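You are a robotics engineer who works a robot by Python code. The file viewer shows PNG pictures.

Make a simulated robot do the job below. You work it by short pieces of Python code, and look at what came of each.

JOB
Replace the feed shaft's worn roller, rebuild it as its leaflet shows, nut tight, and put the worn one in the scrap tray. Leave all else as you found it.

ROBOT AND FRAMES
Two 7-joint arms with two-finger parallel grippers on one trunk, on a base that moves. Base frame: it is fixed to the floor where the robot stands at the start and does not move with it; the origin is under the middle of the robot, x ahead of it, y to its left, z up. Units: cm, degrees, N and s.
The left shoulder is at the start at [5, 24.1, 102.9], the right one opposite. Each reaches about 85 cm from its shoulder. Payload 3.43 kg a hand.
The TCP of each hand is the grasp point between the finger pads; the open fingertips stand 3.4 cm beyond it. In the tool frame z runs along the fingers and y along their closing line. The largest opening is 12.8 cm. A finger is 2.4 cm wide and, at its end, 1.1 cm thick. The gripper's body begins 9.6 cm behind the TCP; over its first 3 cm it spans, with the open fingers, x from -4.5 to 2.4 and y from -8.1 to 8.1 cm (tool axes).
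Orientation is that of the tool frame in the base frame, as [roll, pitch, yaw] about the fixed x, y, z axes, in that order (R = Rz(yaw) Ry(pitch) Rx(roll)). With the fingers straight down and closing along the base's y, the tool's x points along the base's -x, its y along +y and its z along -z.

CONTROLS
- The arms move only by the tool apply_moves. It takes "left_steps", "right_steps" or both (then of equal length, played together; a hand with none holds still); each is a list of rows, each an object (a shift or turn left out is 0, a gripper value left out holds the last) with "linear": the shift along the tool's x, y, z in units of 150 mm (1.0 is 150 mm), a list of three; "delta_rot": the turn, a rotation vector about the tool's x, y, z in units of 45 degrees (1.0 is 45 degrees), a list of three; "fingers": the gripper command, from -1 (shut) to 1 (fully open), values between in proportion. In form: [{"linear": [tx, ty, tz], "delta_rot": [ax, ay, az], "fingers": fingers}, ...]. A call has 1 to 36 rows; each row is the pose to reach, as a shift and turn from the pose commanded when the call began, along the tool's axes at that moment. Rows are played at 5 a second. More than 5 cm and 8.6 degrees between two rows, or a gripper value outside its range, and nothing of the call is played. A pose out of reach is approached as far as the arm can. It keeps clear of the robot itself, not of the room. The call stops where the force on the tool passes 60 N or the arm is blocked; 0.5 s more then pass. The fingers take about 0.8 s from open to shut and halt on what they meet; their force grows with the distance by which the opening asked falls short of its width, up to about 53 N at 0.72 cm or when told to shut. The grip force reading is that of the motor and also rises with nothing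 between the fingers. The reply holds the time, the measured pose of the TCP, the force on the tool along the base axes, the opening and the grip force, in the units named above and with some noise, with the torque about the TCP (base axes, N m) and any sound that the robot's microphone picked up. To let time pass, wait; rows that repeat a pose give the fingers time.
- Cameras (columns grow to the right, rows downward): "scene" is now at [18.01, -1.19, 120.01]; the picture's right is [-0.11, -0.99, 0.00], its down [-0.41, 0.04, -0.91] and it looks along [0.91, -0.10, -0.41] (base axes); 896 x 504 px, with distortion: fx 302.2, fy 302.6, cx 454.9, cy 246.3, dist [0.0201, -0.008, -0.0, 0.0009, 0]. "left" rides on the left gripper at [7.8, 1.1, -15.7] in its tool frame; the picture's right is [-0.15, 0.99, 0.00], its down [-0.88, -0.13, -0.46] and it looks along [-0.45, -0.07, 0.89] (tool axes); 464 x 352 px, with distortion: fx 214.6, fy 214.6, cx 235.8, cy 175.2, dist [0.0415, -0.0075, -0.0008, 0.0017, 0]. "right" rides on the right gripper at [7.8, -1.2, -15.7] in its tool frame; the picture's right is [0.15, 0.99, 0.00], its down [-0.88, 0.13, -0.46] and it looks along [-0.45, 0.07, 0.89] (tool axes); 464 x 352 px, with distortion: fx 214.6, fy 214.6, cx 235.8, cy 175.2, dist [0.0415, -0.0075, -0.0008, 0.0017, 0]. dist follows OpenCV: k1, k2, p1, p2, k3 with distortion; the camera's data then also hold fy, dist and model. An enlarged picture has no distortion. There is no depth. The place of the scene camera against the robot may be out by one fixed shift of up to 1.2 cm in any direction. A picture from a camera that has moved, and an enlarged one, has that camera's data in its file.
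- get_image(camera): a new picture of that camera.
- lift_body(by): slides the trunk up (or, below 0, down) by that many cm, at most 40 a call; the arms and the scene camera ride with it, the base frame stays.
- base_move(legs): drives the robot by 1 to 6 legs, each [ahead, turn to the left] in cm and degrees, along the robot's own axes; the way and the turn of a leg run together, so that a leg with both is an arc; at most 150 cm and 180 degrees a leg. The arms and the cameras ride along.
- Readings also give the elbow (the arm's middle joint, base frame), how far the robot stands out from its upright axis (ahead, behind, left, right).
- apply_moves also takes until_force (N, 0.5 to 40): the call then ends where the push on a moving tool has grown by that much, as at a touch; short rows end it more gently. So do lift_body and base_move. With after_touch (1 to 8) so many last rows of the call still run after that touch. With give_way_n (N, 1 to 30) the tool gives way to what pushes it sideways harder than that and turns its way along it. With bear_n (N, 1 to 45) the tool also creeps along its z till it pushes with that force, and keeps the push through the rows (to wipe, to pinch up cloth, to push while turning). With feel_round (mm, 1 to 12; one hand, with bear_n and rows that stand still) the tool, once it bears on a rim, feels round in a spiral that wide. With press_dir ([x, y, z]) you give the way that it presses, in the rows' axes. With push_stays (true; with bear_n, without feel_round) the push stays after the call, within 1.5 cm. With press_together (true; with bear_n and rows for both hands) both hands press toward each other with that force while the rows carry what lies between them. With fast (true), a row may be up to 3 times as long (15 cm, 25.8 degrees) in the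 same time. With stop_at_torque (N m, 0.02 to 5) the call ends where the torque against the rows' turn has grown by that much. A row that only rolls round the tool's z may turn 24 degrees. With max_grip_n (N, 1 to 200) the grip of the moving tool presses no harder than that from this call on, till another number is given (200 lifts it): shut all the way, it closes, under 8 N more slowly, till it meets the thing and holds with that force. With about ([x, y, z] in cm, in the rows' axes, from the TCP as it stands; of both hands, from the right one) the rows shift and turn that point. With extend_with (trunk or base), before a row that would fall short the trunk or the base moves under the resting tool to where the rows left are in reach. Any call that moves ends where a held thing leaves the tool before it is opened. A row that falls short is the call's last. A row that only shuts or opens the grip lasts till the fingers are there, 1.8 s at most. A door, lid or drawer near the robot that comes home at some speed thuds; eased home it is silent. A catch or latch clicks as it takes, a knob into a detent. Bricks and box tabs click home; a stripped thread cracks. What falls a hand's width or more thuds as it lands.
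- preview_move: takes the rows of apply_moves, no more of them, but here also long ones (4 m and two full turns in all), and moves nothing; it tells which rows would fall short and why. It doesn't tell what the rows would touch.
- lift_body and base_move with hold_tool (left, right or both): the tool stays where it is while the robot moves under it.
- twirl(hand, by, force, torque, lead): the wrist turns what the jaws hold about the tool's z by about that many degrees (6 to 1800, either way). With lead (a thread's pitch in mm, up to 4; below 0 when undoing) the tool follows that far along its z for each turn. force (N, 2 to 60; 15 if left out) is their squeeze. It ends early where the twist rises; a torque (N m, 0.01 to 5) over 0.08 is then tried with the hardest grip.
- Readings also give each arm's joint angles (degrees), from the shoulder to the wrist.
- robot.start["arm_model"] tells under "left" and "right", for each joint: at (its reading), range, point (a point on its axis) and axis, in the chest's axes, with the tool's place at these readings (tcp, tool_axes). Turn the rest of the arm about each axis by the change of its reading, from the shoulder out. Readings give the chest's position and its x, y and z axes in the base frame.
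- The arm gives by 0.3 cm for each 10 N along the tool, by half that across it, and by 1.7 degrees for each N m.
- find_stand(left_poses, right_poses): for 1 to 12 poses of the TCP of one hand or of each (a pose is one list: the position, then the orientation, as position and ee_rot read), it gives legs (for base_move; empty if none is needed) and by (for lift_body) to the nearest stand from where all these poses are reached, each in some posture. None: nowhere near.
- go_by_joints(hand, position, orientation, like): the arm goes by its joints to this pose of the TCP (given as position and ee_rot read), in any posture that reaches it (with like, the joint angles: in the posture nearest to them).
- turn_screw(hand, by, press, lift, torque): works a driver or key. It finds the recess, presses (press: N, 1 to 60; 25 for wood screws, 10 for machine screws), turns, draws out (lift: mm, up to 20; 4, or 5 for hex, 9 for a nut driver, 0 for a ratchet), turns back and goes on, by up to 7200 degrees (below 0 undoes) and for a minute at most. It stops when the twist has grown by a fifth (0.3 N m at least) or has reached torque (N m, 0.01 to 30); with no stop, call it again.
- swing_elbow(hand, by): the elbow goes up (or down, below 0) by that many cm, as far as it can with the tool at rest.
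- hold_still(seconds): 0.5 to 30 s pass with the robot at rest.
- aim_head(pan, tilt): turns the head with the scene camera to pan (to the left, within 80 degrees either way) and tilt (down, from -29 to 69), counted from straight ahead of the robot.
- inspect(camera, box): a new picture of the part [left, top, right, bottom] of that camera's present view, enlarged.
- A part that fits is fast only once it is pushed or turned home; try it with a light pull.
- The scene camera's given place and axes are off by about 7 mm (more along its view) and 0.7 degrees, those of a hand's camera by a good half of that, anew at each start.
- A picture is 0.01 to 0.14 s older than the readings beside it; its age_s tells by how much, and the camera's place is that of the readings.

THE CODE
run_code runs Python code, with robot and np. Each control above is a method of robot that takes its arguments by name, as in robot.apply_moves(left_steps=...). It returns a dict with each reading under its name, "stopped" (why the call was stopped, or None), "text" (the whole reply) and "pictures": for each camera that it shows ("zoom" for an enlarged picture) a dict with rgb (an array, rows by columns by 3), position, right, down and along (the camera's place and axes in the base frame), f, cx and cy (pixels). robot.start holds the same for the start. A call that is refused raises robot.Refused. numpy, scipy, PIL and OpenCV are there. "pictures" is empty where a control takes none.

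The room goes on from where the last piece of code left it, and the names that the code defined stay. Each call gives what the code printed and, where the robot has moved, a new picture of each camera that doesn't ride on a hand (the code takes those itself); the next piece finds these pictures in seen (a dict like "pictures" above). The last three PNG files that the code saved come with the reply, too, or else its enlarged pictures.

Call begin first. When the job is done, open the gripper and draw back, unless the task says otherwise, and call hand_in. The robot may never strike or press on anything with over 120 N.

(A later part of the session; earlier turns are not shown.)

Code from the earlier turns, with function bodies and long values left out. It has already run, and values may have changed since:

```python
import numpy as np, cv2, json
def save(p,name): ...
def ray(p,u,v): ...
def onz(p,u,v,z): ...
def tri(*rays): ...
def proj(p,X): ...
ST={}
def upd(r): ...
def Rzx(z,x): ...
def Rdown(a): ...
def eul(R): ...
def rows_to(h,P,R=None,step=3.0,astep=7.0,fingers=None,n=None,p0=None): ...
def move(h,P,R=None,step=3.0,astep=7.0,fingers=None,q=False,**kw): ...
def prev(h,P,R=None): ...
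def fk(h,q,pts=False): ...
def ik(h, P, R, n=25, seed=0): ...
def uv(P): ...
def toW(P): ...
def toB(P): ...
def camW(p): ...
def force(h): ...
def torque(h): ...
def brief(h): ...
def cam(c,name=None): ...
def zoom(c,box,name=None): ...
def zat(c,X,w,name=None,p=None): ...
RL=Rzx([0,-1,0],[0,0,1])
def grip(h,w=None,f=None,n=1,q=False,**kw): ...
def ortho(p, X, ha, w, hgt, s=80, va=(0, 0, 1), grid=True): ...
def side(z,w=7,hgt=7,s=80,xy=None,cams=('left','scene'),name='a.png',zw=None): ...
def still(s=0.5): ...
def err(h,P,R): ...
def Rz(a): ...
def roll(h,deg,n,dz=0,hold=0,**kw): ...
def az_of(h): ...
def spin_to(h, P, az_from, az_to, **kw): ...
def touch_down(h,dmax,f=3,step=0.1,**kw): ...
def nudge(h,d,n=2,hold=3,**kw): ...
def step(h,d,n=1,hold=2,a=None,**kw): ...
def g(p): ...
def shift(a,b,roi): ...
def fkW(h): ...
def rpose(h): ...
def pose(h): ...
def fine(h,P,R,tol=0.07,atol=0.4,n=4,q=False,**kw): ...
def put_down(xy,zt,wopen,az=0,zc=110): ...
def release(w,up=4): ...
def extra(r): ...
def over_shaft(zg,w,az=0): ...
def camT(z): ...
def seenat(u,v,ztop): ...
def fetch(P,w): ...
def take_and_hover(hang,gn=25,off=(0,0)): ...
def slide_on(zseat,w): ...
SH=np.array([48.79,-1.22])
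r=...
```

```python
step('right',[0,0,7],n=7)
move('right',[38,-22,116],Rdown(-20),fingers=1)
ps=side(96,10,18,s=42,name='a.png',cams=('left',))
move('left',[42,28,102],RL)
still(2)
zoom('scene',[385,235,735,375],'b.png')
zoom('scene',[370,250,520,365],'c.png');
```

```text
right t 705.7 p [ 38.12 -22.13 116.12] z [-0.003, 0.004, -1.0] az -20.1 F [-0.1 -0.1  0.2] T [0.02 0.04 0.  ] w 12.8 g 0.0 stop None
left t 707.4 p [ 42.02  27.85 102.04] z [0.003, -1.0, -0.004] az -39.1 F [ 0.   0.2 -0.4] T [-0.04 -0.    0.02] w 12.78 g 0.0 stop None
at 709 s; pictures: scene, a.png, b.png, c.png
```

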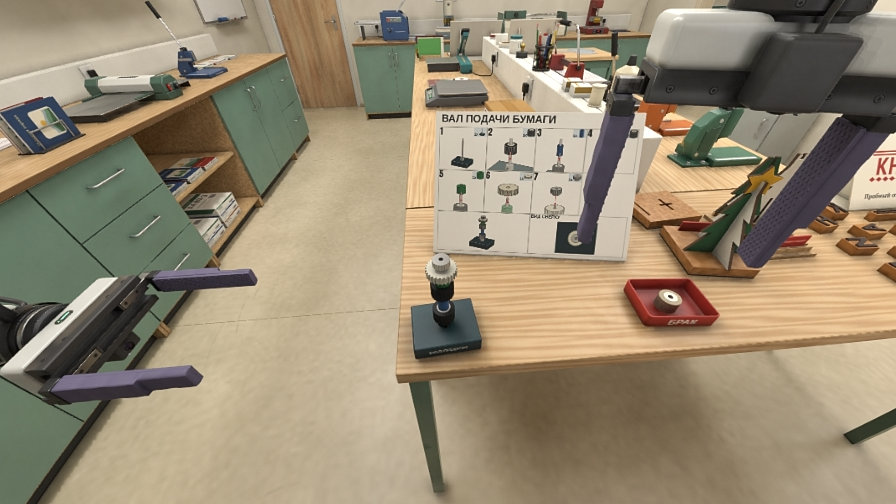

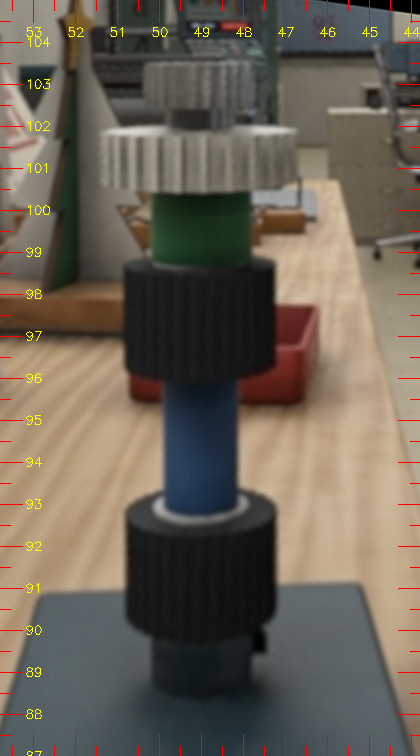

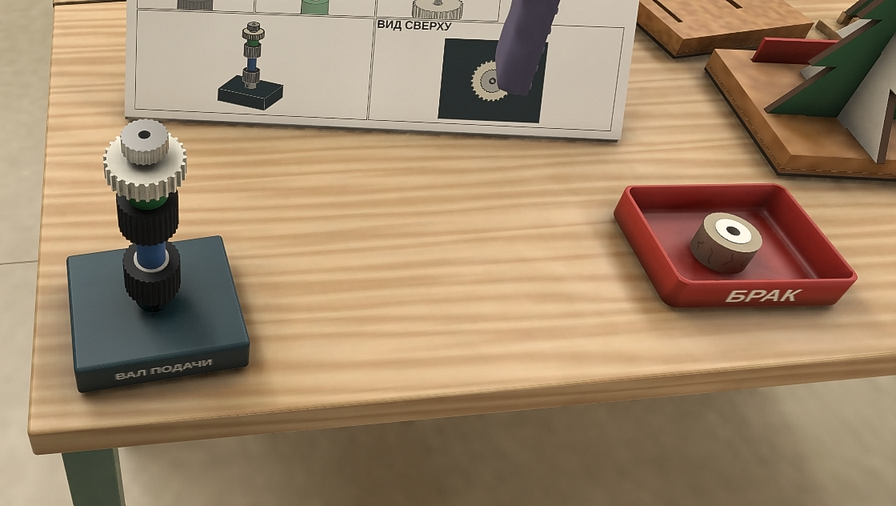

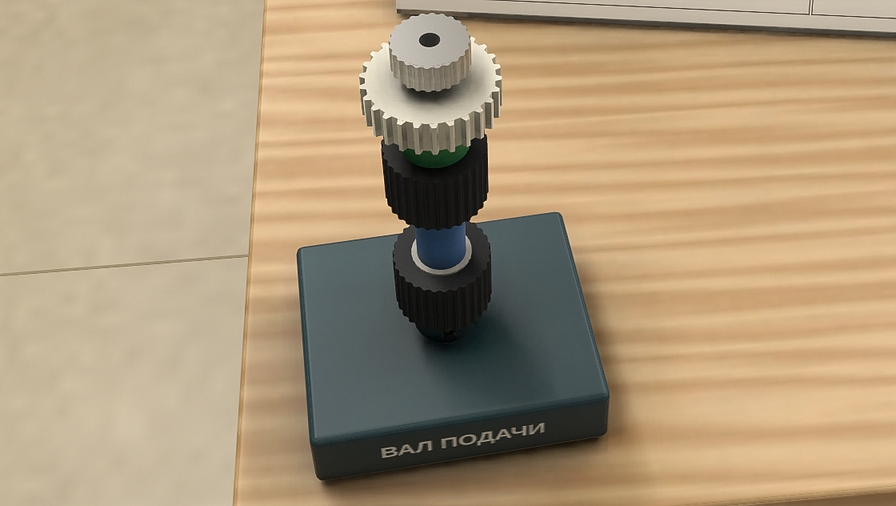

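Request:
hand_in()

```text
Handed in.
```

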